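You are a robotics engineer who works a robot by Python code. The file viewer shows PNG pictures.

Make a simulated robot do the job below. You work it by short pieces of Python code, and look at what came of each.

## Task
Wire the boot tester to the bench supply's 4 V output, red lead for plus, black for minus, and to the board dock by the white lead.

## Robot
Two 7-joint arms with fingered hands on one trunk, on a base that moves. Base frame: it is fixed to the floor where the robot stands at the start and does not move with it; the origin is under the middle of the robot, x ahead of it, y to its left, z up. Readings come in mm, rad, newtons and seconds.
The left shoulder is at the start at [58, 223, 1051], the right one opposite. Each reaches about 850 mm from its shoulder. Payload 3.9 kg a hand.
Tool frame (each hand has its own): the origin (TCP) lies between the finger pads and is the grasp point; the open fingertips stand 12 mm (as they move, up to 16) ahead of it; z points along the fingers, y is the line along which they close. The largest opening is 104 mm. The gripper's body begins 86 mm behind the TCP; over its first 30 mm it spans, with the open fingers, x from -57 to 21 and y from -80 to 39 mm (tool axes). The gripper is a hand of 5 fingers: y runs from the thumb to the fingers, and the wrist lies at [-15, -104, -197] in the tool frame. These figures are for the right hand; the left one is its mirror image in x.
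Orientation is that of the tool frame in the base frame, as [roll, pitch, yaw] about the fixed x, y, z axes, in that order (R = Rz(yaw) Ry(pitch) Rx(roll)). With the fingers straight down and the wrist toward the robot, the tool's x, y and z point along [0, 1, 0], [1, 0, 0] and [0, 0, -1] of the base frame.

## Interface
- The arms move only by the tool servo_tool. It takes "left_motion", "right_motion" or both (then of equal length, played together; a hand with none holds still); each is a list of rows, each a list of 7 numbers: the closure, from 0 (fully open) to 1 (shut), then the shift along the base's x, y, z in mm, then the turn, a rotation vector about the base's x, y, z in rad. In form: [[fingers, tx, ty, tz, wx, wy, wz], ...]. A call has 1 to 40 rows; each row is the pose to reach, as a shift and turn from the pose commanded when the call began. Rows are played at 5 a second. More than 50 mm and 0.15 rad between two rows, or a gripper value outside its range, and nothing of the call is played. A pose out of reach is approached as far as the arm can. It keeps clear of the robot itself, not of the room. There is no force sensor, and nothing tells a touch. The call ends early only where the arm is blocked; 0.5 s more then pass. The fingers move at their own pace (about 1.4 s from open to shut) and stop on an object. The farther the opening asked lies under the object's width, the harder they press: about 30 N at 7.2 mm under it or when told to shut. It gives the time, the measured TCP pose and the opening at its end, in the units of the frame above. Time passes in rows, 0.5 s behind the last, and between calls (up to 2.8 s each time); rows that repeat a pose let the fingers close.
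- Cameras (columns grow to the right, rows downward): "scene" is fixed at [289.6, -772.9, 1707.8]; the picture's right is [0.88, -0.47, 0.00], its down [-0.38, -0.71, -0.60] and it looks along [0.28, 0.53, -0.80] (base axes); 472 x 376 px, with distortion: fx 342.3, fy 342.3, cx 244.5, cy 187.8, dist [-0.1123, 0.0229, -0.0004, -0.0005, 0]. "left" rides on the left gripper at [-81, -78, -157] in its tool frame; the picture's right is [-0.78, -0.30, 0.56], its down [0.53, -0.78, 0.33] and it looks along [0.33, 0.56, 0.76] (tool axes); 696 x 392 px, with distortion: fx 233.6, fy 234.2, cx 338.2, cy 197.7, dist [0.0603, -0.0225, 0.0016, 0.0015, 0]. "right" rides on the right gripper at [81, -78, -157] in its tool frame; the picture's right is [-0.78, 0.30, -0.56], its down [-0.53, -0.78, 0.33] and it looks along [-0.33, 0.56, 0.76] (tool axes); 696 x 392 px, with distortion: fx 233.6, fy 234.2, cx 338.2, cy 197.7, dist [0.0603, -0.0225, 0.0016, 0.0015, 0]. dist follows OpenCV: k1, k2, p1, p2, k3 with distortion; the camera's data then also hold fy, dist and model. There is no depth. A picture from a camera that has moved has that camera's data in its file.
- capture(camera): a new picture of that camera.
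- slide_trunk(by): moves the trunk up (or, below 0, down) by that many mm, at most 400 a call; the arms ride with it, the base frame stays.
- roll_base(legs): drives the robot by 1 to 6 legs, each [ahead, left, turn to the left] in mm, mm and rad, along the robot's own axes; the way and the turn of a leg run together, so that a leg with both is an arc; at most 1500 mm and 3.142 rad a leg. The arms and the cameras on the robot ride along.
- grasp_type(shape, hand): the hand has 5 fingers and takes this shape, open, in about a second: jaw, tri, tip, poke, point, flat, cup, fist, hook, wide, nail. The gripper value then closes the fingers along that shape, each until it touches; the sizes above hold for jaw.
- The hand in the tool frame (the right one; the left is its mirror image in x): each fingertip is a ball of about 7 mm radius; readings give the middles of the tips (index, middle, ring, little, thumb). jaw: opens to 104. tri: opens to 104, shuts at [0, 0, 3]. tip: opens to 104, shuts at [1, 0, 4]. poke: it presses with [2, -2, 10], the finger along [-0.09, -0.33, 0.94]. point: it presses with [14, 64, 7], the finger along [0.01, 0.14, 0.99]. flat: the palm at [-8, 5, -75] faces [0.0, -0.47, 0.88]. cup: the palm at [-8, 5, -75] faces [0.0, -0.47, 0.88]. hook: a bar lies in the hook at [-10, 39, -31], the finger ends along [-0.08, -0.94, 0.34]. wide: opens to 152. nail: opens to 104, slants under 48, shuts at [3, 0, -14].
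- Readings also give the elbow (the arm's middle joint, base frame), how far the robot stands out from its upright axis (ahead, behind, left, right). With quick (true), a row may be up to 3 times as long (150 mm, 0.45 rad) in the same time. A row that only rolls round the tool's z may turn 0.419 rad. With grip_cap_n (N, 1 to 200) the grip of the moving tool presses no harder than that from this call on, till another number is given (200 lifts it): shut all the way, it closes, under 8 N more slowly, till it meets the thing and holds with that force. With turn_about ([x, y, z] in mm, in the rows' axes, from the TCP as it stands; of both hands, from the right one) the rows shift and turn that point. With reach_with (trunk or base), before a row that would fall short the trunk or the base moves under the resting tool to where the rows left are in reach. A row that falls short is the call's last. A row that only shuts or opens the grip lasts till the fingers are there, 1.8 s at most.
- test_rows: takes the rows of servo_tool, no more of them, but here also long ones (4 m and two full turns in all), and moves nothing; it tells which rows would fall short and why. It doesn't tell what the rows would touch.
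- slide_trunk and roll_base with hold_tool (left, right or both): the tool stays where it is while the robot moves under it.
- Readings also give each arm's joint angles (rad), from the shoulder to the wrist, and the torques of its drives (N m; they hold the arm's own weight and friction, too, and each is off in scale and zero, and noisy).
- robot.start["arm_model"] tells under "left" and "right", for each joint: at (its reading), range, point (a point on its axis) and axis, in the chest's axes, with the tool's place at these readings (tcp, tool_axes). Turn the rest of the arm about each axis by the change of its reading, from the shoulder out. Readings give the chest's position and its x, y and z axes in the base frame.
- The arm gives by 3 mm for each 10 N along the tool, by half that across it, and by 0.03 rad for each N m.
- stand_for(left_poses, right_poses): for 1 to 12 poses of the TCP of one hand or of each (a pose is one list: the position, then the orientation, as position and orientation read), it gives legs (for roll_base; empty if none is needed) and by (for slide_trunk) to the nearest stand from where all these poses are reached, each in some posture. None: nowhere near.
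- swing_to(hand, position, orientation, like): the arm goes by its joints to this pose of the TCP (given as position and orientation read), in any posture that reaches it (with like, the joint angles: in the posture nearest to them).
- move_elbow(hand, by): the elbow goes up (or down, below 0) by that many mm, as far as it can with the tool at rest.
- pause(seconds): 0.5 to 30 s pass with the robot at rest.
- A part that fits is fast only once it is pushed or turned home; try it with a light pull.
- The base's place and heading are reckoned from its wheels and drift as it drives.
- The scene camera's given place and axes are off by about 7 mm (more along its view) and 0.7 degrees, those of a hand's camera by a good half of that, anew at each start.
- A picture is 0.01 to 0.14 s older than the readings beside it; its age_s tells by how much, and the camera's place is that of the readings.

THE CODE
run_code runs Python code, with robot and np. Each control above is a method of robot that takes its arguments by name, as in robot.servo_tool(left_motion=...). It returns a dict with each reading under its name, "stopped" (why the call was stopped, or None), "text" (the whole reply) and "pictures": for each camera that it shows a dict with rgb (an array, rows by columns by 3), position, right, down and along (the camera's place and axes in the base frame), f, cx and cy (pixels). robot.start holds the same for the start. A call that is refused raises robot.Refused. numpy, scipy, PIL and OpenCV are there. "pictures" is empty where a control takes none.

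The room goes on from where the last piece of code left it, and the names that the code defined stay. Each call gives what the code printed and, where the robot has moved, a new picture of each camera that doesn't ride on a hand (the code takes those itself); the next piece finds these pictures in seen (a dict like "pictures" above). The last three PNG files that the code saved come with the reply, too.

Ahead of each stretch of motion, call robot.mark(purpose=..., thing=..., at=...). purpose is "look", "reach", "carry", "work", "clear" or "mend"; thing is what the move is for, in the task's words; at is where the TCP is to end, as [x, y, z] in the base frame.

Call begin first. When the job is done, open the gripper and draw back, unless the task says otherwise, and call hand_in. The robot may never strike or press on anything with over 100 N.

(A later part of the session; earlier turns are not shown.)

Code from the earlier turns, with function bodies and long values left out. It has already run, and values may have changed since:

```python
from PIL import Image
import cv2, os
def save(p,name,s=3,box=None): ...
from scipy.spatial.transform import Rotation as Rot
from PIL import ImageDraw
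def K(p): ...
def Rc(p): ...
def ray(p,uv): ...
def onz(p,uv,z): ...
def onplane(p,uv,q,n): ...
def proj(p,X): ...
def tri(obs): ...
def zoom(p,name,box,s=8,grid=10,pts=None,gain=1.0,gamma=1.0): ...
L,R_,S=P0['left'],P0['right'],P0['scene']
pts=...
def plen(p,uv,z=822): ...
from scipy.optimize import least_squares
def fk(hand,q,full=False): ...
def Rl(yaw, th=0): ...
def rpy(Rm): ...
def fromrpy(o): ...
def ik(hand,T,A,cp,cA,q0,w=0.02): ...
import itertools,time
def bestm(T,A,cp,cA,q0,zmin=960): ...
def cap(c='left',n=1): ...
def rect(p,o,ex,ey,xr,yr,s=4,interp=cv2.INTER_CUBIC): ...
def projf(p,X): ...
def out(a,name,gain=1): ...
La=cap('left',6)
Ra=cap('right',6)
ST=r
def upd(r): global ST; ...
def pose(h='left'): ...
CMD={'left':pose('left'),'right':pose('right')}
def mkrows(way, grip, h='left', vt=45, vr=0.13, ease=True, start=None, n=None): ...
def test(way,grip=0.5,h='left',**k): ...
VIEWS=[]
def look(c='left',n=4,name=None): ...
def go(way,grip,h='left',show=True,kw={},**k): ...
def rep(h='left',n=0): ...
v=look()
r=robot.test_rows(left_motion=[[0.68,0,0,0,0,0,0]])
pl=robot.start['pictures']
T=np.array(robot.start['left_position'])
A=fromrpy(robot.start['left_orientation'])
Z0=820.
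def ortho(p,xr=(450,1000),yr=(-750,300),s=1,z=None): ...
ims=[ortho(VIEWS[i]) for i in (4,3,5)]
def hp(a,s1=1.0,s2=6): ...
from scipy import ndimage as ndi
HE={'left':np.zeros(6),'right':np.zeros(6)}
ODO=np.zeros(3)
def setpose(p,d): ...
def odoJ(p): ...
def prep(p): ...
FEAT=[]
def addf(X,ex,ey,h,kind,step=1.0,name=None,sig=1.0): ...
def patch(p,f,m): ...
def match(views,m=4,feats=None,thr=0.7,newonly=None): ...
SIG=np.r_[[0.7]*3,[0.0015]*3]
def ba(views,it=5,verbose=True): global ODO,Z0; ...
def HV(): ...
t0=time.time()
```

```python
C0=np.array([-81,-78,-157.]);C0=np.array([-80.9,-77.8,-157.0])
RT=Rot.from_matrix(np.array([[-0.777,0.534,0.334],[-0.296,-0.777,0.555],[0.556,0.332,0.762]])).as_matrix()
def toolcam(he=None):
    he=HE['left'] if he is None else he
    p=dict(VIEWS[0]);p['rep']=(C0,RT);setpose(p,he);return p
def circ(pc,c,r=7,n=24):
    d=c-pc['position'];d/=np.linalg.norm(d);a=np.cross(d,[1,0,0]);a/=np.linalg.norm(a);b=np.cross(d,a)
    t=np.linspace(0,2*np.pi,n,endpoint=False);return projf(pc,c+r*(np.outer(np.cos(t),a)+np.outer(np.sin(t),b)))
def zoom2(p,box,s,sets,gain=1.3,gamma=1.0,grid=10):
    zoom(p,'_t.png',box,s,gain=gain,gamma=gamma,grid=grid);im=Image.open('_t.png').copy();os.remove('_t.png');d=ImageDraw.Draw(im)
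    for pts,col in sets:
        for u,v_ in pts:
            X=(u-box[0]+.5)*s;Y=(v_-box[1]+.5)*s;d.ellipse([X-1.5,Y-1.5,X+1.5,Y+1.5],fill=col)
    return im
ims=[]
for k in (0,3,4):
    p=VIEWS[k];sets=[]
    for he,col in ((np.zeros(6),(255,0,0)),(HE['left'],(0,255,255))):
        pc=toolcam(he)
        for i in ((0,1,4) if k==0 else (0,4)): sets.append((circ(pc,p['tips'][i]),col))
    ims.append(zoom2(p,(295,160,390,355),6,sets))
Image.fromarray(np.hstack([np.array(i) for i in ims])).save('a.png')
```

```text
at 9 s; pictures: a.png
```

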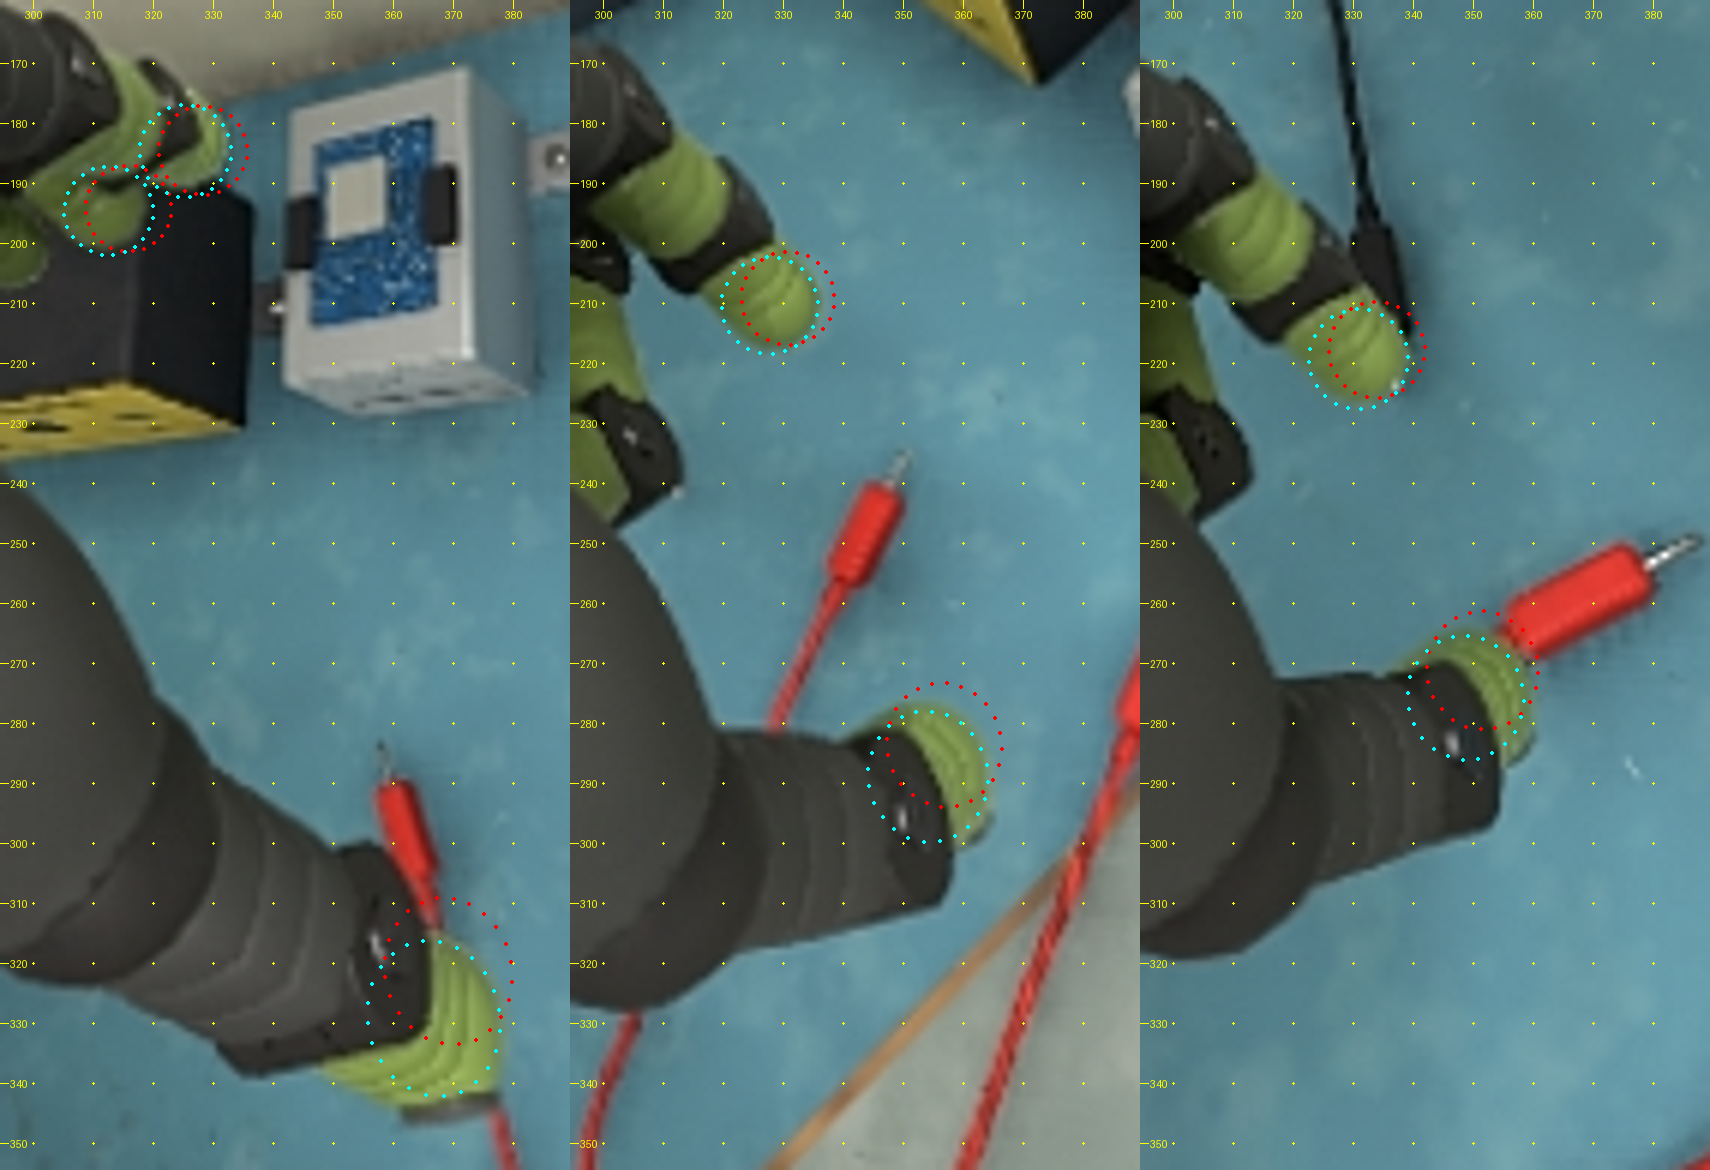

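```python
import inspect
_src=None
def ba_set(along): pass
# wider prior along the view
HSIG=np.r_[2.5,2.5,6,[0.005]*3]
code=ba.__code__
def ba(views,it=4,verbose=True):
    global Z0,ODO,COV
    ix={p['id']:6*i for i,p in enumerate(views)};n=6*len(views);iH={'left':n,'right':n+6};iO=n+12;iZ=n+15;n+=16
    fs=[f for f in FEAT if sum(k in ix for k in f['obs'])>=2];fi=[]
    for f in fs: fi.append(n);n+=3
    for _ in range(it):
        H=np.zeros((n,n));g=np.zeros(n);stats={}
        def add(cols,J,r):
            H[np.ix_(cols,cols)]+=J.T@J;g[cols]+=J.T@r
        for p in views:
            k=p['id'];sel=[(f,i) for f,i in zip(fs,fi) if k in f['obs']]
            c0=list(range(ix[k],ix[k]+6))
            if sel:
                X=np.array([f['X'] for f,i in sel]);U=np.array([f['obs'][k][0] for f,i in sel]);u0=projf(p,X);d0=p['d'].copy()
                Jp=np.zeros((len(X),2,9))
                for a in range(6):
                    e=np.zeros(6);e[a]=1e-2 if a<3 else 1e-5;setpose(p,d0+e);Jp[:,:,a]=(projf(p,X+0)-u0)/e[a]
                setpose(p,d0)
                for a in range(3): Jp[:,:,6+a]=(projf(p,X+np.eye(3)[a]*1e-2)-u0)/1e-2
                r=u0-U;e=np.linalg.norm(r,axis=1);stats[k]=(len(X),round(float(np.median(e)),2))
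                sc=max(0.2,1.5*np.median(e))
                for j,(f,i) in enumerate(sel):
                    w=1/0.15/np.sqrt(1+(e[j]/sc)**2)
                    add(c0+[i,i+1,i+2],Jp[j]*w,r[j]*w)
            Jo=odoJ(p);s=SIG*p.get('loose',1)
            add(c0+list(range(iH[p['cam']],iH[p['cam']]+6))+[iO,iO+1,iO+2],np.c_[np.eye(6),-np.eye(6),-Jo]/s[:,None],(p['d']-HE[p['cam']]-Jo@ODO)/s)
        for c in iH: add(list(range(iH[c],iH[c]+6)),np.diag(1/HSIG),HE[c]/HSIG)
        s=np.array([15,15,.02]);add([iO,iO+1,iO+2],np.diag(1/s),ODO/s)
        for f,i in zip(fs,fi):
            if f['kind'] in('blue','grey'):
                s=0.05 if f['kind']=='blue' else 0.3
                add([i+2,iZ],np.array([[1,-1.]])/s,np.array([f['X'][2]-Z0])/s)
            H[range(i,i+3),range(i,i+3)]+=1e-3
        dx=-np.linalg.solve(H,g)
        for p in views: setpose(p,p['d']+dx[ix[p['id']]:ix[p['id']]+6])
        for c in iH: HE[c]=HE[c]+dx[iH[c]:iH[c]+6]
        ODO=ODO+dx[iO:iO+3];Z0+=dx[iZ]
        for f,i in zip(fs,fi): f['X']=f['X']+dx[i:i+3]
    for f in FEAT:
        if f['kind'] in('blue','grey') and len(f['obs'])<2: f['X'][2]=Z0
    if verbose:
        sd=np.sqrt(np.diag(np.linalg.inv(H)))
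        print('Z0',round(Z0,2),'+-',sd[iZ].round(2),'HE',HE['left'][:3].round(2),np.degrees(HE['left'][3:]).round(2),'sd',sd[iH['left']:iH['left']+3].round(2),'| R',HE['right'][:3].round(2),np.degrees(HE['right'][3:]).round(2),'ODO',ODO)
        for p in views[-int(verbose) if verbose is not True else 0:]:
            e=p['d']-HE[p['cam']]-odoJ(p)@ODO
            print(' ',p['id'],p['cam'],stats.get(p['id']),(p['rep'][1]@e[:3]).round(2),np.degrees(p['rep'][1]@e[3:]).round(2),'sd',sd[ix[p['id']]:ix[p['id']]+3].round(2))
ba(HV())
for k,v_ in pts.items():
    if v_[0] and v_[1]: print(k,*tri([(VIEWS[5],np.array(v_[0])),(VIEWS[6],np.array(v_[1]))]))
zoom(VIEWS[4],'a.png',(430,50,696,320),5)
zoom(VIEWS[4],'b.png',(340,230,450,370),9)
```

```text
Z0 803.56 +- 1.78 HE [ 2.01 -1.71  9.84] [-0.4   0.23 -0.23] sd [0.86 0.81 1.77] | R [ 2.08  4.29 -5.14] [-0.32  0.11 -0.2 ] ODO [-3.676 -8.669  0.011]
  0 left (152, 0.08) [-0.17  0.59 -0.13] [-0.01 -0.02 -0.06] sd [0.9  0.84 1.83]
  1 right (85, 0.09) [-0.03 -0.49 -0.14] [-0.01  0.03 -0.02] sd [1.57 1.08 1.76]
  3 left (85, 0.08) [ 0.24 -0.34 -0.62] [-0.06  0.02  0.05] sd [0.86 0.83 1.77]
  4 left (84, 0.07) [-0.04  0.24  1.03] [-0.04  0.05  0.02] sd [0.9  0.83 1.63]
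  5 left (133, 0.07) [ 0.06 -0.19 -0.28] [-0.05 -0.03  0.  ] sd [1.4  1.17 1.8 ]
  6 right (108, 0.06) [-0.06  0.17  0.17] [-0.03 -0.    0.01] sd [1.41 1.12 1.94]
Tred [840.7 -59.2 845.2] [[-0.0, 0.1], [0.1, -0.0]]
Tblk [ 838.  -100.8  845.4] [[-0.0, 0.1], [0.1, -0.0]]
Tusb [ 834.2 -147.4  845.8] [[0.0, -0.0], [-0.0, 0.0]]
Dport [ 827.6 -259.5  845.4] [[0.0, -0.1], [-0.1, 0.0]]
T_bl [842.9 -38.5 806. ] [[-0.0, 0.1], [0.2, -0.0]]
T_br [ 836.6 -172.6  805.5] [[-0.1, 0.4], [0.3, -0.1]]
T_tr [ 832.1 -172.1  884.3] [[0.1, -0.5], [-0.4, 0.1]]
D_bl [ 828.7 -223.3  809. ] [[0.1, -0.3], [-0.2, 0.1]]
D_br [ 824.  -295.7  808. ] [[0.1, -0.6], [-0.3, 0.1]]
D_tl [ 831.2 -224.5  856.8] [[0.0, -0.2], [-0.1, 0.0]]
D_tr [ 825.6 -295.5  858. ] [[0.1, -0.4], [-0.2, 0.1]]
S_bbr [797.6 -21.3 806.9] [[0.0, -0.1], [-0.2, -0.0]]
B1tip [ 656.4 -182.6  809.9] [[0.1, -0.3], [-0.2, 0.0]]
B1c [ 654.6 -154.1  811. ] [[-0.0, 0.1], [0.1, -0.0]]
B2tip [ 564.5 -185.4  810.2] [[-0.0, 0.0], [0.0, -0.0]]
B2c [ 563.5 -157.1  810.6] [[-0.1, 0.4], [0.4, -0.0]]
R1tip [ 714.7 -229.2  809.9] [[-0.1, 0.3], [0.2, -0.0]]
R1c [ 686.5 -237.7  812.3] [[-0.0, 0.1], [0.1, -0.0]]
R2tip [ 741.6 -317.6  808.6] [[-0.0, 0.1], [0.1, -0.0]]
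R2c [ 713.4 -324.5  812.1] [[-0.0, 0.1], [0.1, -0.0]]
at 9 s; pictures: a.png, b.png
```

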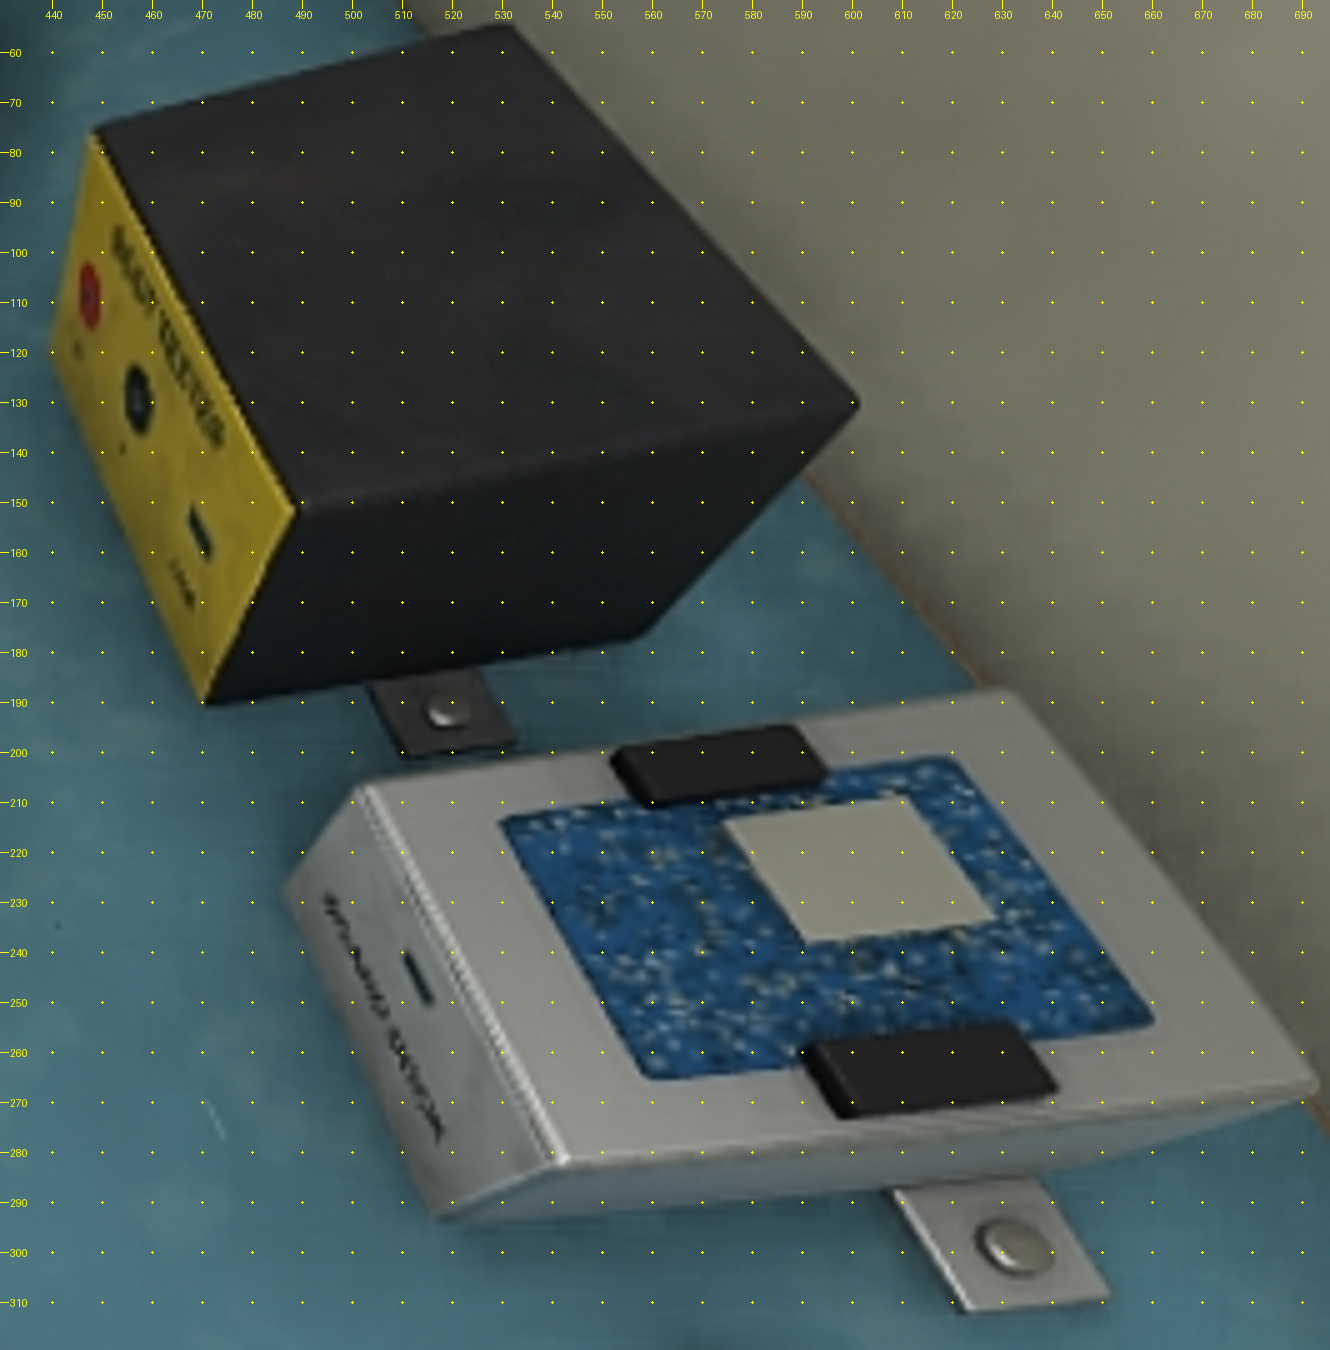

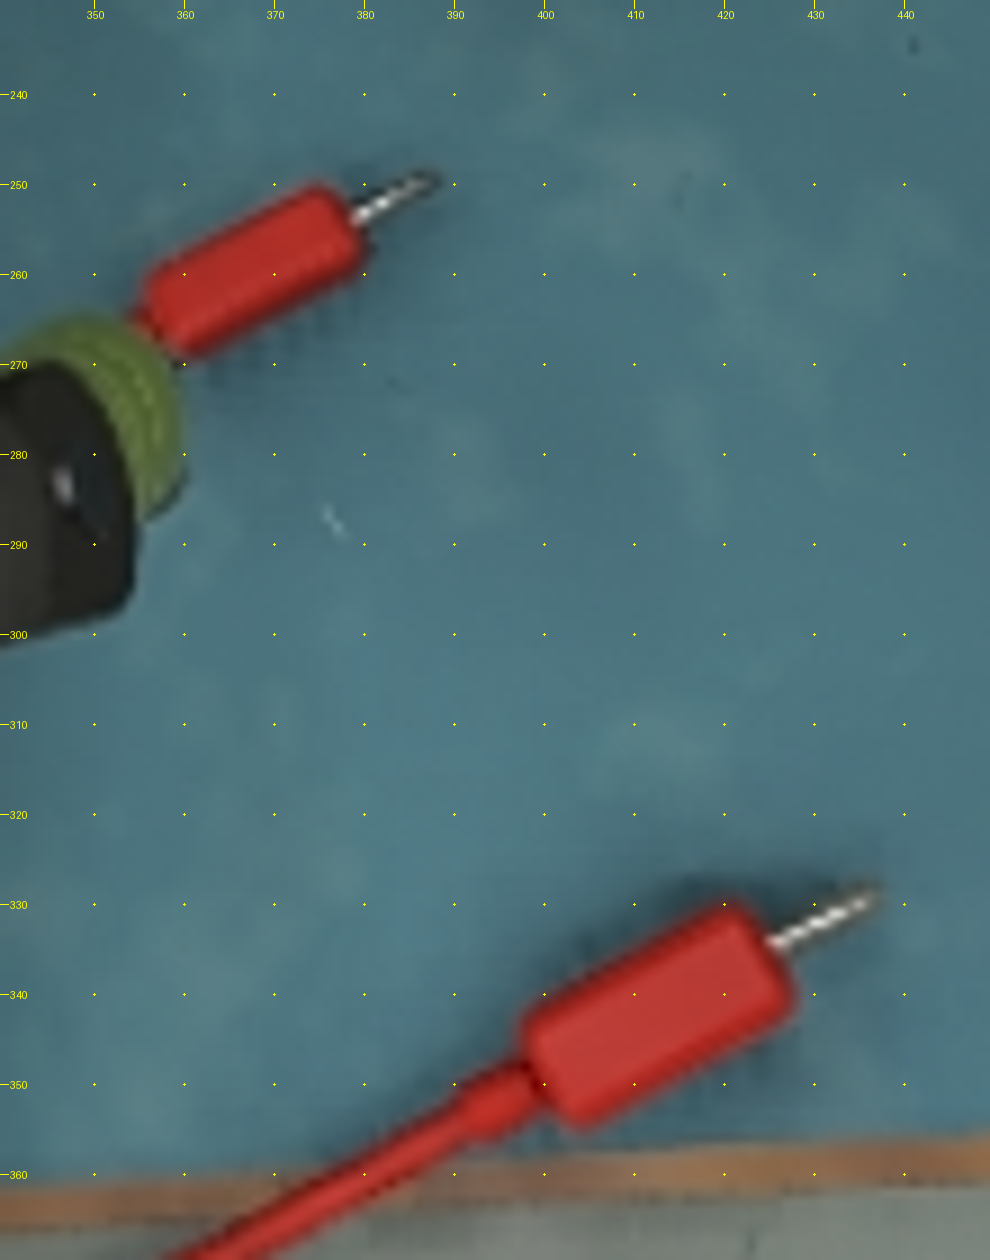

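```python
from scipy.spatial import ConvexHull
def Rp(yaw,pitch=0,roll=0): return Rot.from_euler('xyz',[roll,pitch,yaw],degrees=True).as_matrix()
def boxdirs(p,c,Rm,dim,r,x0=0):
    # silhouette of a rounded box: returns support samples (corner index pair, weight, offset direction)
    h=np.array(dim)/2-r;cs=np.array([[i,j,k] for i in(-1,1) for j in(-1,1) for k in(-1,1)])
    Cn=c+(cs*h+[x0,0,0])@Rm.T;uv=projf(p,Cn);hv=ConvexHull(uv).vertices;S=[]
    for a,b in zip(hv,np.roll(hv,-1)):
        n=int(np.linalg.norm(uv[a]-uv[b])/1.0)
        if n<2: continue
        nn=np.cross(Cn[a]-p['position'],Cn[b]-p['position']);nn/=np.linalg.norm(nn)
        if nn@(Cn.mean(0)-p['position'])>0: nn=-nn
        for t in (np.arange(n)+.5)/n: S.append((cs[a]*(1-t)+cs[b]*t,nn))
    return np.array([s[0] for s in S]),np.array([s[1] for s in S])
def boxpts(S,c,Rm,dim,r,x0=0): return c+(S[0]*(np.array(dim)/2-r)+[x0,0,0])@Rm.T+r*S[1]
def chan(p,col):
    key='ch'+col
    if key not in p:
        a=np.asarray(p['rgb'],np.float32)
        if col=='red': x=-(a[...,1]+a[...,2])/2
        elif col=='black': x=-(a[...,1]+a[...,2])/2
        else: x=a[...,0]
        p[key]=x.astype(np.float32)
    return p[key]
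def samp(im,uv): return ndi.map_coordinates(im,[uv[...,1],uv[...,0]],order=3,mode='nearest')
def edges(p,col,X,N,w=2.5,gmin=10):
    uv=projf(p,X);n=projf(p,X+0.1*N)-uv;n/=np.linalg.norm(n,axis=1)[:,None]
    s=np.arange(-w-1,w+1.01,0.1);prof=samp(chan(p,col),uv[:,None]+s[None,:,None]*n[:,None])
    g=-(prof[:,10:]-prof[:,:-10]);s2=s[5:-5];g[:,np.abs(s2)>w]=-1e9
    i=g.argmax(1);ok=(g.max(1)>gmin)&(np.abs(s2[i])<w-0.11)
    e=uv+s2[i][:,None]*n;H,W=p['rgb'].shape[:2]
    ok&=(e[:,0]>2)&(e[:,0]<W-3)&(e[:,1]>2)&(e[:,1]<H-3)
    a=np.asarray(p['rgb'],np.float32)
    for d in(-1.5,2.0):
        q=[samp(a[...,c],e+d*n) for c in range(3)]
        ok&=~((q[1]>1.25*q[2])&(q[1]>q[0]))     # green finger pads
        if d>0 and col!='white': ok&=(q[1]>50)
        if d>0 and col=='white': ok&=(q[1]>50)&(q[0]<150)
        if d<0 and col=='red': ok&=q[0]>1.5*q[1]
    return e,n,ok
def fitbox(views,col,fun,x0,it=(4,2.5,1.5,1.5),prior=None,occl=None,quiet=False):
    # fun(x,p)->(c,R,dim,r)
    x=np.array(x0,float)
    for w in it:
        D=[]
        for p in views:
            m=fun(x,p);S=boxdirs(p,*m);X=boxpts(S,*m);e,n,ok=edges(p,col,X,S[1],w)
            ok&=~((np.abs(S[0][:,0])>0.999)&(np.abs(S[0][:,1])<0.62))   # where pin and cord leave the body
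            if occl: ok&=occl(p,e)
            D.append((p,S,e,n,ok))
        def res(x):
            r=[(((projf(p,boxpts(S,*fun(x,p)))-e)*n).sum(1))[ok] for p,S,e,n,ok in D]
            return np.concatenate(r+[prior(x) if prior else np.zeros(0)])
        o=least_squares(res,x,loss='cauchy',f_scale=0.3);x=o.x
    if not quiet: print('n',[int(d[4].sum()) for d in D],'med',np.median(np.abs(o.fun)).round(2),'sd',(0.25*np.sqrt(np.diag(np.linalg.pinv(o.jac.T@o.jac)))).round(2))
    return x,D
def showfit(D,fun,x,name='a.png',extra=None,s=9,hw=(30,24),gain=1.4):
    ims=[]
    for p,S,e,n,ok in D:
        m=fun(x,p);u=projf(p,boxpts(S,*m));c=np.round(projf(p,m[0]+m[1][:,0]*5)[0]).astype(int)
        sets=[(u,(0,255,255)),(e[ok],(255,255,0))]
        if extra is not None: sets.append((projf(p,m[0]+np.array(extra)@m[1].T),(255,0,255)))
        ims.append(np.array(zoom2(p,(c[0]-hw[0],c[1]-hw[1],c[0]+hw[0],c[1]+hw[1]),s,sets,gain=gain,grid=0)))
    while len(ims)>3 and len(ims)%3: ims.append(ims[0]*0)
    Image.fromarray(np.vstack([np.hstack(ims[i:i+3]) for i in range(0,len(ims),3)])).save(name)
fun=lambda x,p:(np.array([x[0],x[1],Z0+x[2]]),Rp(x[3]),x[4:7],2.0)
vs=[VIEWS[i] for i in (0,1,3,4,5,6)]
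xR2,D=fitbox(vs,'red',fun,[713,-325,6.3,16,30,12.5,12.5]);print(xR2)
pin=[[15+t,0,0] for t in (0,5,10,15)]
showfit(D,fun,xR2,'a.png',pin)
vs=[VIEWS[i] for i in (0,3,4,5,6)]
xR1,D=fitbox(vs,'red',fun,[686.5,-237.7,6.3,16,30,12.5,12.5]);print(xR1)
showfit(D,fun,xR1,'b.png',pin)
```

```text
n [33, 41, 35, 57, 41, 20] med 0.1 sd [0.09 0.03 0.09 0.2  0.18 0.07 0.21]
[ 714.212 -325.102    5.867   17.114   29.257   11.724   10.031]
n [25, 31, 43, 39, 25] med 0.1 sd [0.2  0.06 0.18 0.35 0.41 0.26 0.74]
[ 687.373 -237.424    5.73    16.832   29.396   10.868   12.131]
at 9 s; pictures: a.png, b.png
```

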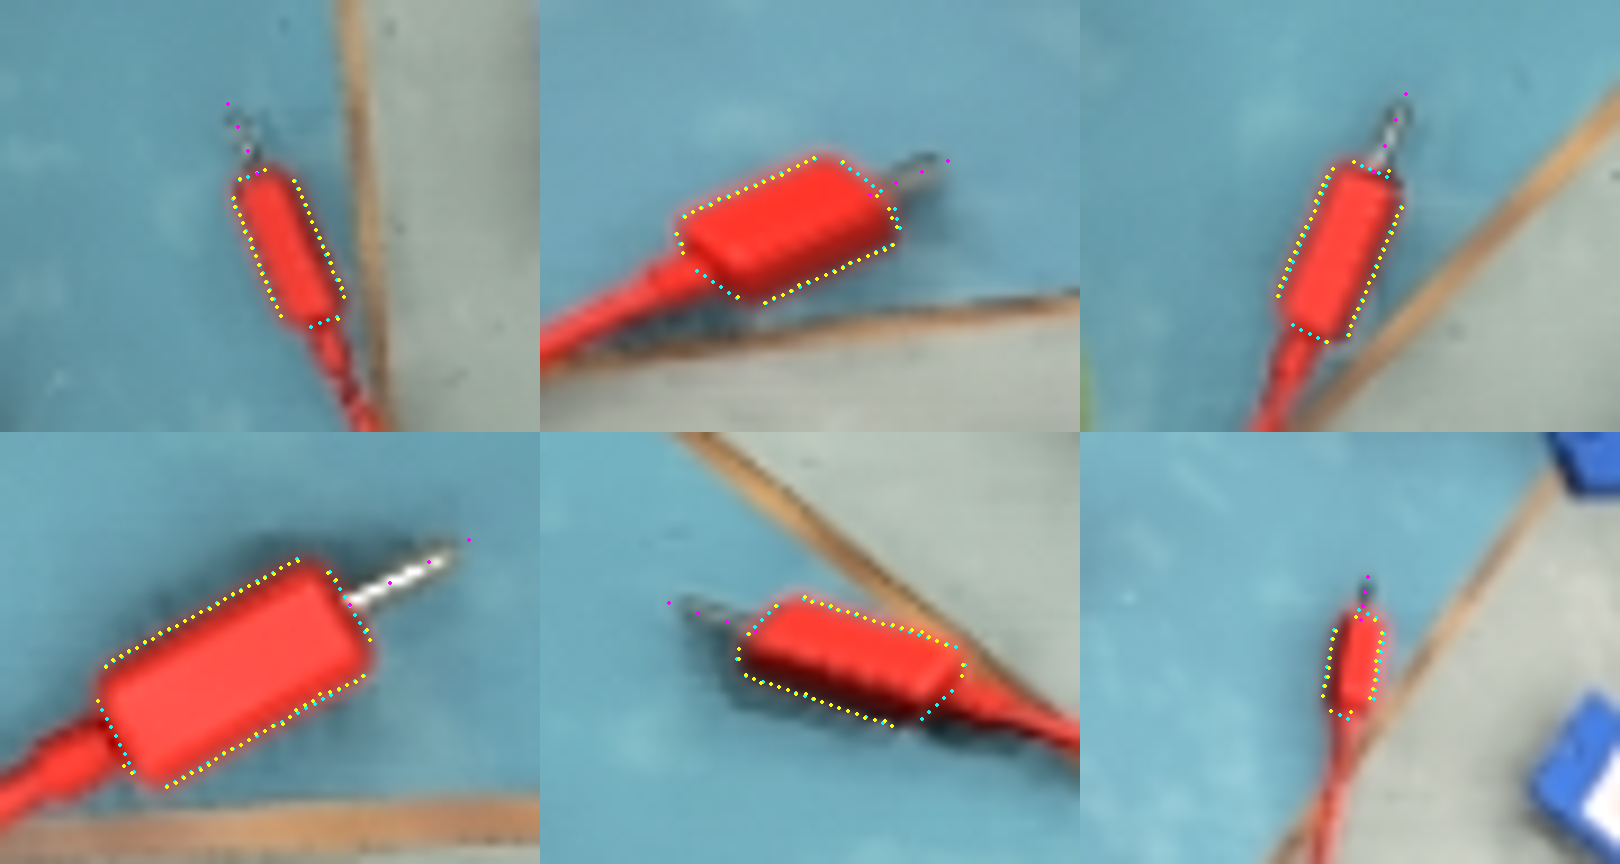

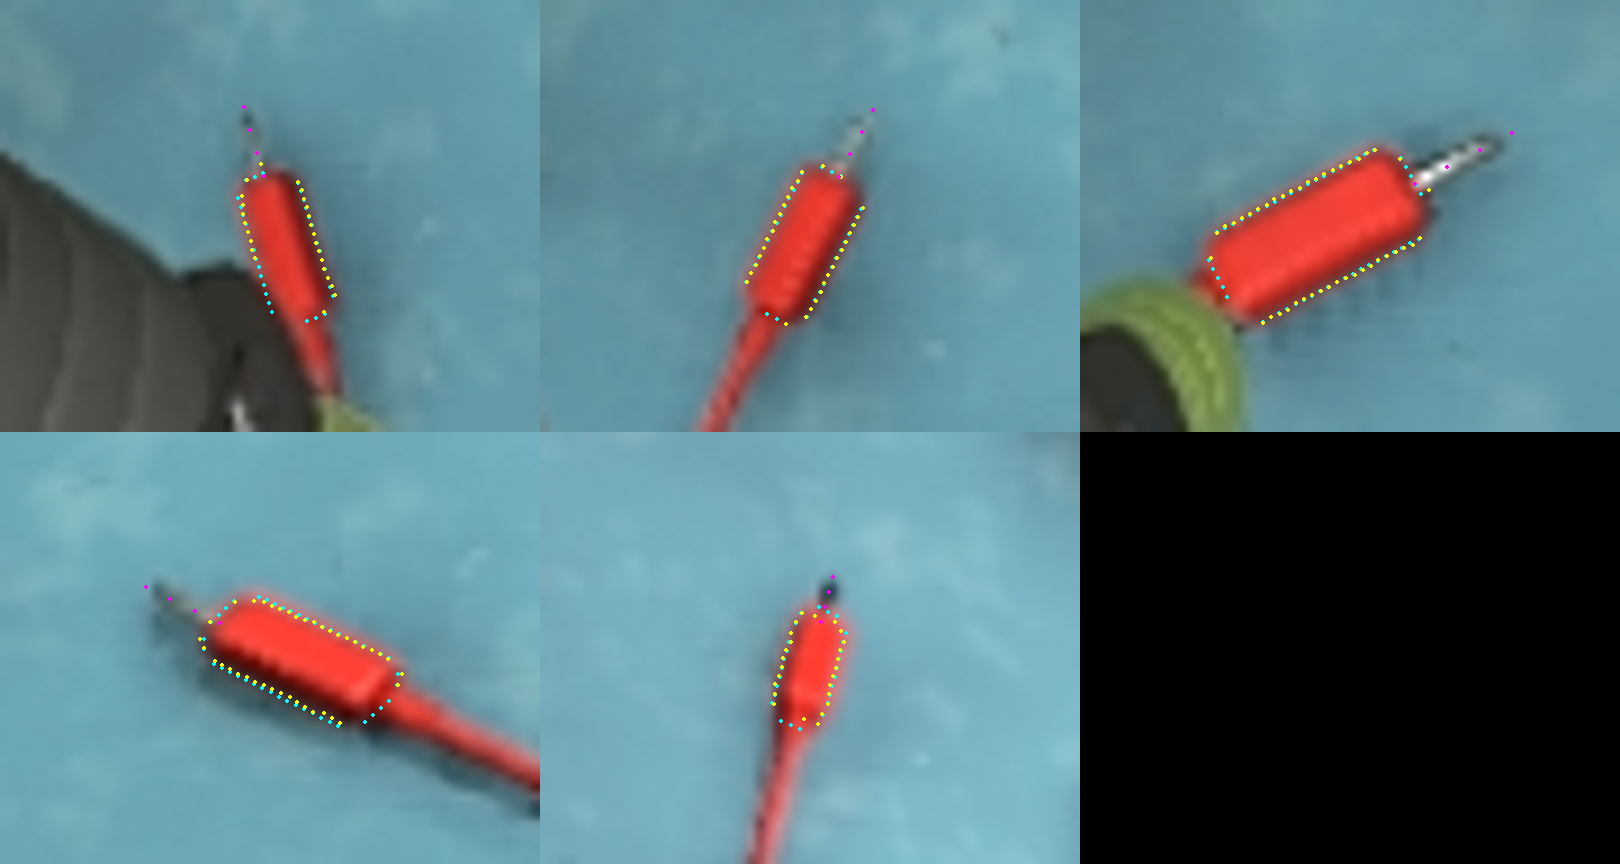

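```python
def chan(p,col):
    key='lin'+col
    if key not in p:
        a=(np.clip(np.asarray(p['rgb'],np.float32),0,255)/120)**2.2*70
        x=-(a[...,1]+a[...,2])/2 if col in('red','black') else a[...,0]
        p[key]=x.astype(np.float32)
    return p[key]
def truepose(p):
    pc=toolcam();A=Rc(p)@Rc(pc).T;return p['position']-A@pc['position'],A
def locate(n=4,full=True,m=5):
    v=look(n=n);v['cmd']=CMD['left'];v['grip']=ST['left_opening'];prep(v);match(HV(),m=m,newonly=[v['id']]);ba(HV(),it=3,verbose=1)
    T,A=truepose(v);print('true-cmd',(T-CMD['left'][0]).round(2),np.degrees(Rot.from_matrix(A@CMD['left'][1].T).as_rotvec()).round(2),'true',T.round(2))
    return v
def cmdfor(T,A,v):
    Tt,At=truepose(v);Tc,Ac=v['cmd'];return np.array(T)-(Tt-Tc),Ac@At.T@A
TIP=np.array([0.4,0,3.5])
def grasppose(c,yaw,th,back=3,hz=7.4):
    A=Rl(yaw,th);g=np.array([c[0],c[1],Z0+hz])-back*Rp(yaw)[:,0];return g-A@TIP,A
VIEWS[4]['cmd']=CMD['left']
T,A=grasppose(xR1,16.9,24);print(T)
Tc,Ac=cmdfor(T+[0,0,22],A,VIEWS[4]);print(Tc)
robot.mark(purpose='reach',thing='red lead',at=T.round().tolist())
test([(Tc,Ac),(Tc-[0,0,22],Ac)])
go([(Tc,Ac)],[0.68,0.76],vt=30)
v=locate();save(v,'l.png',2)
```

```text
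[ 683.49  -238.604  814.319]
[ 682.427 -236.643  832.674]
3 rows: every row is in reach
left fingertips at the last pose, as now bent (base frame): [[676.0, -214.0, 809.0], [656.0, -249.0, 852.0], [640.0, -257.0, 853.0], [628.0, -262.0, 854.0], [690.0, -261.0, 810.0]]
4 rows t 10.7 pos [ 681.3 -240.7  834.8] err [-1.1 -4.1  2.1] rot err deg [0.21 0.   0.07] open 22.3 
  q [1.852, 0.309, -1.866, 1.616, 1.117, -1.824, 2.943] elbow [427.1, -141.9, 1087.0] 
  tips [[-0.5, 18.8, 4.1], [9.5, -4.2, -47.4], [24.7, -7.0, -54.3], [37.4, -8.2, -61.9], [-0.4, -20.0, 3.6]] 
  tau [18.65, -1.8, 5.53, 1.09, -0.7, -0.27, -0.14]
Z0 803.3 +- 1.68 HE [ 1.91 -1.41  9.76] [-0.39  0.23 -0.21] sd [0.76 0.72 1.65] | R [ 1.95  4.49 -5.45] [-0.34  0.12 -0.2 ] ODO [-3.758 -8.421  0.011]
  7 left (94, 0.09) [ 0.23 -0.52 -0.17] [ 0.04  0.07 -0.06] sd [0.78 0.73 1.57]
true-cmd [ 0.39 -3.64  2.24] [0.2  0.1  0.02] true [ 682.82 -240.29  834.91]
at 11 s; pictures: scene, l.png
```

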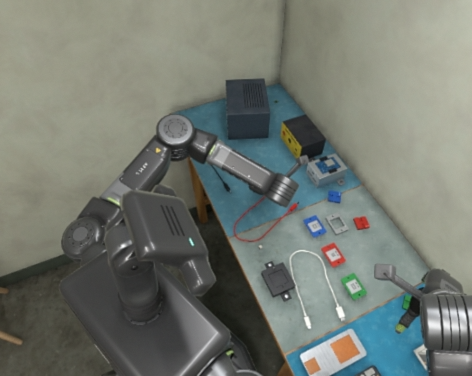

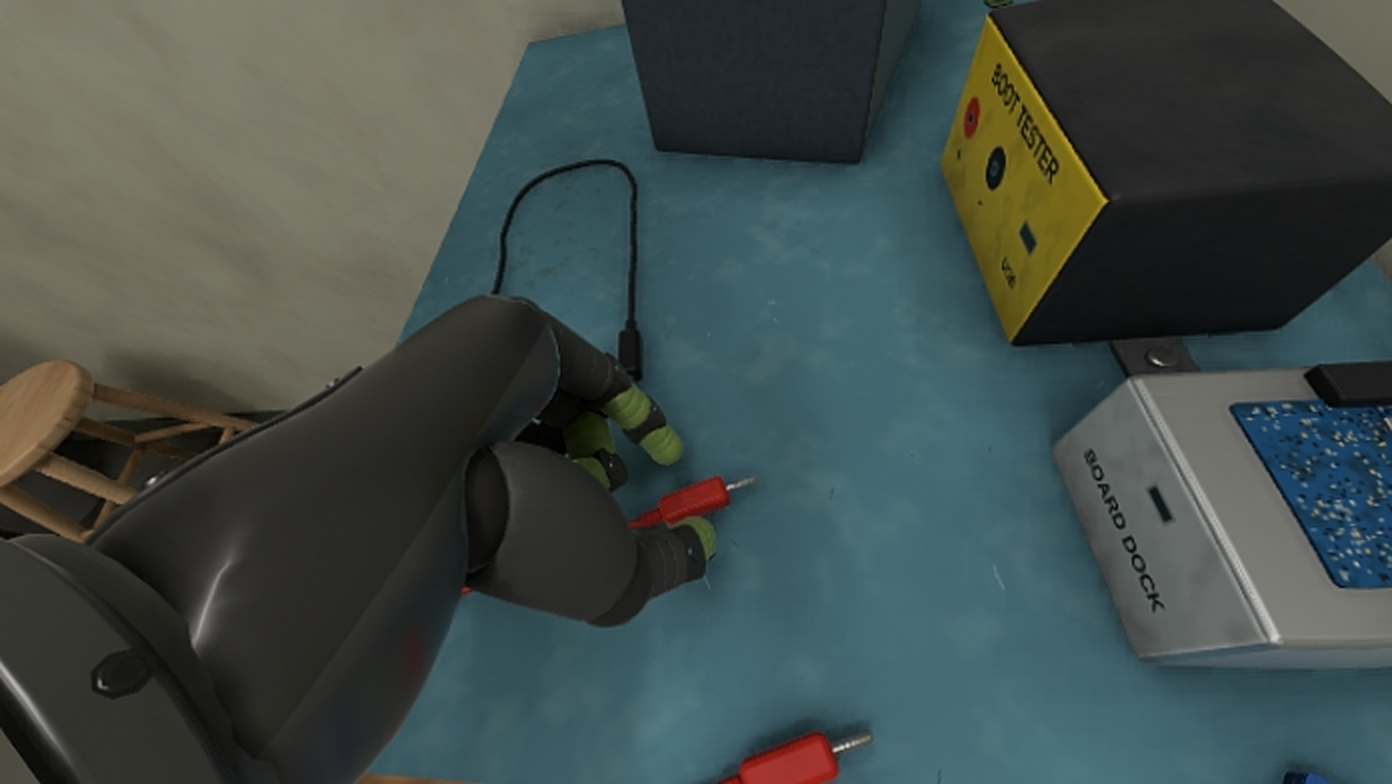

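```python
def face(yaw): 
    d=Rp(yaw)[:,0]; return np.array([d[1],-d[0],0]),np.array([0,0,1.])   # ex to the right, ey up, normal out of the face
ex,ey=face(-4.2)
for nm,X,h in (('Tred',[840.7,-59.2,845.2],11),('Tblk',[838,-100.8,845.4],11),('Tusb',[834.2,-147.4,845.6],9),('Dport',[827.6,-259.5,845.4],7)):
    addf(X,ex,ey,h,'dev',0.5,nm,0.7)
for s in (15,35,55,75): addf(np.array([840.7,-59.2,871])+s*ex,ex,ey,9,'dev',0.5,'Ttxt',0.7)
addf([834.2,-147.4,826],ex,ey,8,'dev',0.5,'Ttxt',0.7)
for s in (-16,0,16): addf(np.array([827.6,-259.5,828])+s*ex,ex,ey,8,'dev',0.5,'Dtxt',0.7)
d=Rp(-4.2)[:,0]
for a,b in ((25,-10),(25,10),(45,14),(70,14),(35,0)): addf(np.array([827.6,-259.5,859])+a*d+b*ex,d,-ex,8,'dev',0.5,'Dpcb',0.7)
dev=[f for f in FEAT if f['kind']=='dev']
match(HV(),m=4,feats=dev,thr=0.75);ba(HV(),verbose=False)
match(HV(),m=3,feats=dev,thr=0.8);ba(HV())
def showdev():
    for f in FEAT:
        if f['kind']=='dev': print(f['name'],f['X'].round(2),'h',round(f['X'][2]-Z0,2),f.get('ref'),{k:round(float(np.linalg.norm(projf(VIEWS[k],f['X'])[0]-o[0])),2) for k,o in f['obs'].items()})
showdev()
vs=[VIEWS[i] for i in (0,3,4,5,6,7)]
xR1,D=fitbox(vs,'red',fun,xR1);print(xR1)
showfit(D,fun,xR1,'b.png',pin)
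xR2,D=fitbox([VIEWS[i] for i in (0,1,3,4,5,6,7)],'red',fun,xR2);print(xR2)
```

```text
Z0 802.73 +- 1.64 HE [ 2.05 -1.43 10.03] [-0.4   0.21 -0.22] sd [0.75 0.71 1.62] | R [ 1.94  4.62 -5.1 ] [-0.32  0.11 -0.21] ODO [-4.169 -8.374  0.011]
  0 left (153, 0.08) [-0.21  0.52 -0.13] [-0.02 -0.02 -0.04] sd [0.8  0.75 1.69]
  1 right (86, 0.09) [-0.03 -0.5  -0.19] [-0.    0.03 -0.02] sd [1.42 0.91 1.61]
  3 left (90, 0.09) [ 0.19 -0.24 -0.66] [-0.05  0.01  0.06] sd [0.74 0.75 1.66]
  4 left (113, 0.08) [-0.19  0.72  1.02] [-0.05  0.03  0.04] sd [0.78 0.72 1.56]
  5 left (148, 0.07) [ 0.06 -0.19 -0.22] [-0.07 -0.02  0.01] sd [1.14 1.01 1.65]
  6 right (119, 0.08) [-0.07  0.18  0.21] [-0.03 -0.    0.01] sd [1.33 0.96 1.65]
  7 left (108, 0.07) [ 0.25 -0.48 -0.02] [ 0.01  0.06 -0.05] sd [0.77 0.72 1.54]
Tred [839.75 -60.97 846.16] h 43.43 7 {7: 0.03, 5: 0.13, 6: 0.08}
Tblk [ 837.23 -102.12  846.32] h 43.59 7 {7: 0.04, 4: 0.05, 5: 0.05, 6: 0.05}
Tusb [ 834.2  -147.3   845.62] h 42.88 7 {7: 0.06, 4: 0.04, 5: 0.07, 6: 0.11}
Dport [ 827.35 -259.45  845.8 ] h 43.07 7 {7: 0.05, 4: 0.08, 5: 0.08, 6: 0.18}
Ttxt [838.81 -75.79 871.71] h 68.97 7 {7: 0.08, 4: 0.19, 6: 0.02}
Ttxt [838.02 -94.22 870.93] h 68.2 7 {7: 0.03, 4: 0.02, 5: 0.2, 6: 0.15}
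Ttxt [ 836.7  -113.69  870.75] h 68.02 6 {6: 0.18, 4: 0.05, 5: 0.14}
Ttxt [ 835.47 -133.59  870.67] h 67.93 4 {4: 0.06, 5: 0.08, 6: 0.28, 7: 0.03}
Ttxt [ 834.44 -147.18  825.63] h 22.89 7 {7: 0.06, 4: 0.59, 5: 0.2, 6: 0.09}
Dtxt [ 828.35 -243.7   828.81] h 26.07 7 {7: 0.05, 4: 0.18, 5: 0.05}
Dtxt [ 827.04 -259.51  828.58] h 25.85 4 {4: 0.19, 5: 0.09, 6: 0.33, 7: 0.11}
Dtxt [ 826.76 -275.28  827.69] h 24.96 4 {4: 0.07, 5: 0.06, 6: 0.1, 7: 0.06}
Dpcb [ 854.02 -250.7   857.51] h 54.78 4 {4: 0.04, 3: 0.09, 5: 0.1, 7: 1.17}
Dpcb [ 854.02 -270.59  856.79] h 54.06 4 {4: 0.06, 3: 0.25, 5: 0.24, 7: 0.05}
Dpcb [ 871.52 -276.58  858.66] h 55.92 4 {4: 0.02, 3: 0.03}
Dpcb [ 896.58 -278.25  858.42] h 55.69 3 {3: 0.04, 4: 0.06, 5: 0.15}
Dpcb [ 863.18 -261.54  857.69] h 54.95 7 {7: 0.0, 4: 0.01}
n [26, 36, 46, 32, 24, 13] med 0.11 sd [0.17 0.06 0.16 0.3  0.33 0.26 0.74]
[ 686.859 -237.078    5.36    17.052   30.329   11.495   12.802]
n [32, 39, 35, 48, 38, 19, 7] med 0.11 sd [0.09 0.04 0.1  0.22 0.19 0.07 0.23]
[ 714.051 -324.81     5.721   17.482   29.517   12.122   10.948]
at 11 s; pictures: b.png
```

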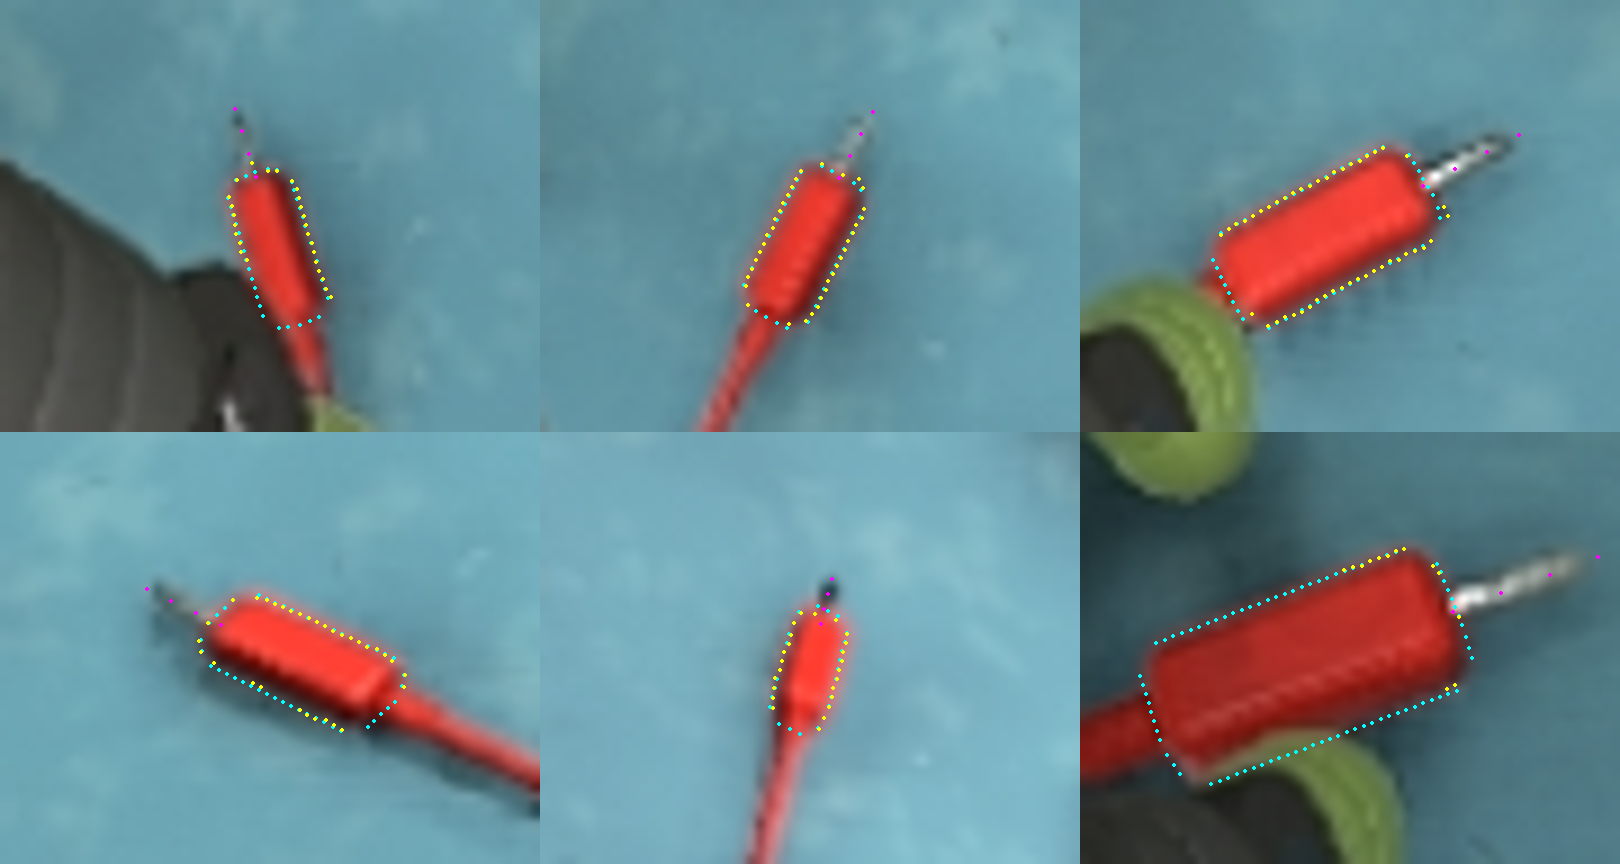

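```python
edges.__defaults__=(2.5,3)
T,A=grasppose(xR1,17.0,24,back=3,hz=7.3);print(T)
Tc,Ac=cmdfor(T,A,VIEWS[7]);print(Tc)
go([(Tc,Ac)],0.76,vt=9)
v=locate()
ims=[]
for k in (0,7,v['id']):
    p=VIEWS[k];sets=[];pc=toolcam()
    for i in ((0,1,4) if k==0 else (0,4)): sets.append((circ(pc,p['tips'][i]),(0,255,255)))
    ims.append(zoom2(p,(295,160,390,355),6,sets))
Image.fromarray(np.hstack([np.array(i) for i in ims])).save('a.png')
Tt,At=truepose(v);print([(Tt+At@t-[0,0,Z0]).round(1) for t in v['tips'][[0,4]]])
```

```text
[ 682.979 -238.265  813.393]
[ 682.532 -234.576  811.048]
3 rows t 11.8 pos [ 682.1 -236.5  812.2] err [-0.4 -1.9  1.2] rot err deg [0.15 0.26 0.14] open 24.5 
  q [1.847, 0.309, -1.902, 1.611, 1.115, -1.791, 2.964] elbow [428.5, -141.9, 1078.0] 
  tips [[-0.5, 18.8, 4.1], [9.5, -4.2, -47.4], [24.7, -7.0, -54.3], [37.4, -8.2, -61.9], [-0.4, -20.0, 3.6]] 
  tau [18.45, -2.62, 3.76, 0.23, -0.82, -0.14, -0.1]
Z0 802.26 +- 1.62 HE [ 1.97 -1.58 10.17] [-0.4   0.22 -0.2 ] sd [0.71 0.68 1.59] | R [ 2.04  4.74 -5.18] [-0.34  0.11 -0.2 ] ODO [-4.198 -7.578  0.011]
  8 left (103, 0.08) [-0.42 -0.06  0.35] [ 0.    0.02 -0.  ] sd [0.73 0.68 1.53]
true-cmd [ 0.42 -1.54  2.87] [0.11 0.22 0.08] true [ 682.96 -236.11  813.91]
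[array([ 679.5, -217.5,    8.1]), array([ 690.6, -254.7,    8.5])]
at 12 s; pictures: scene, a.png
```

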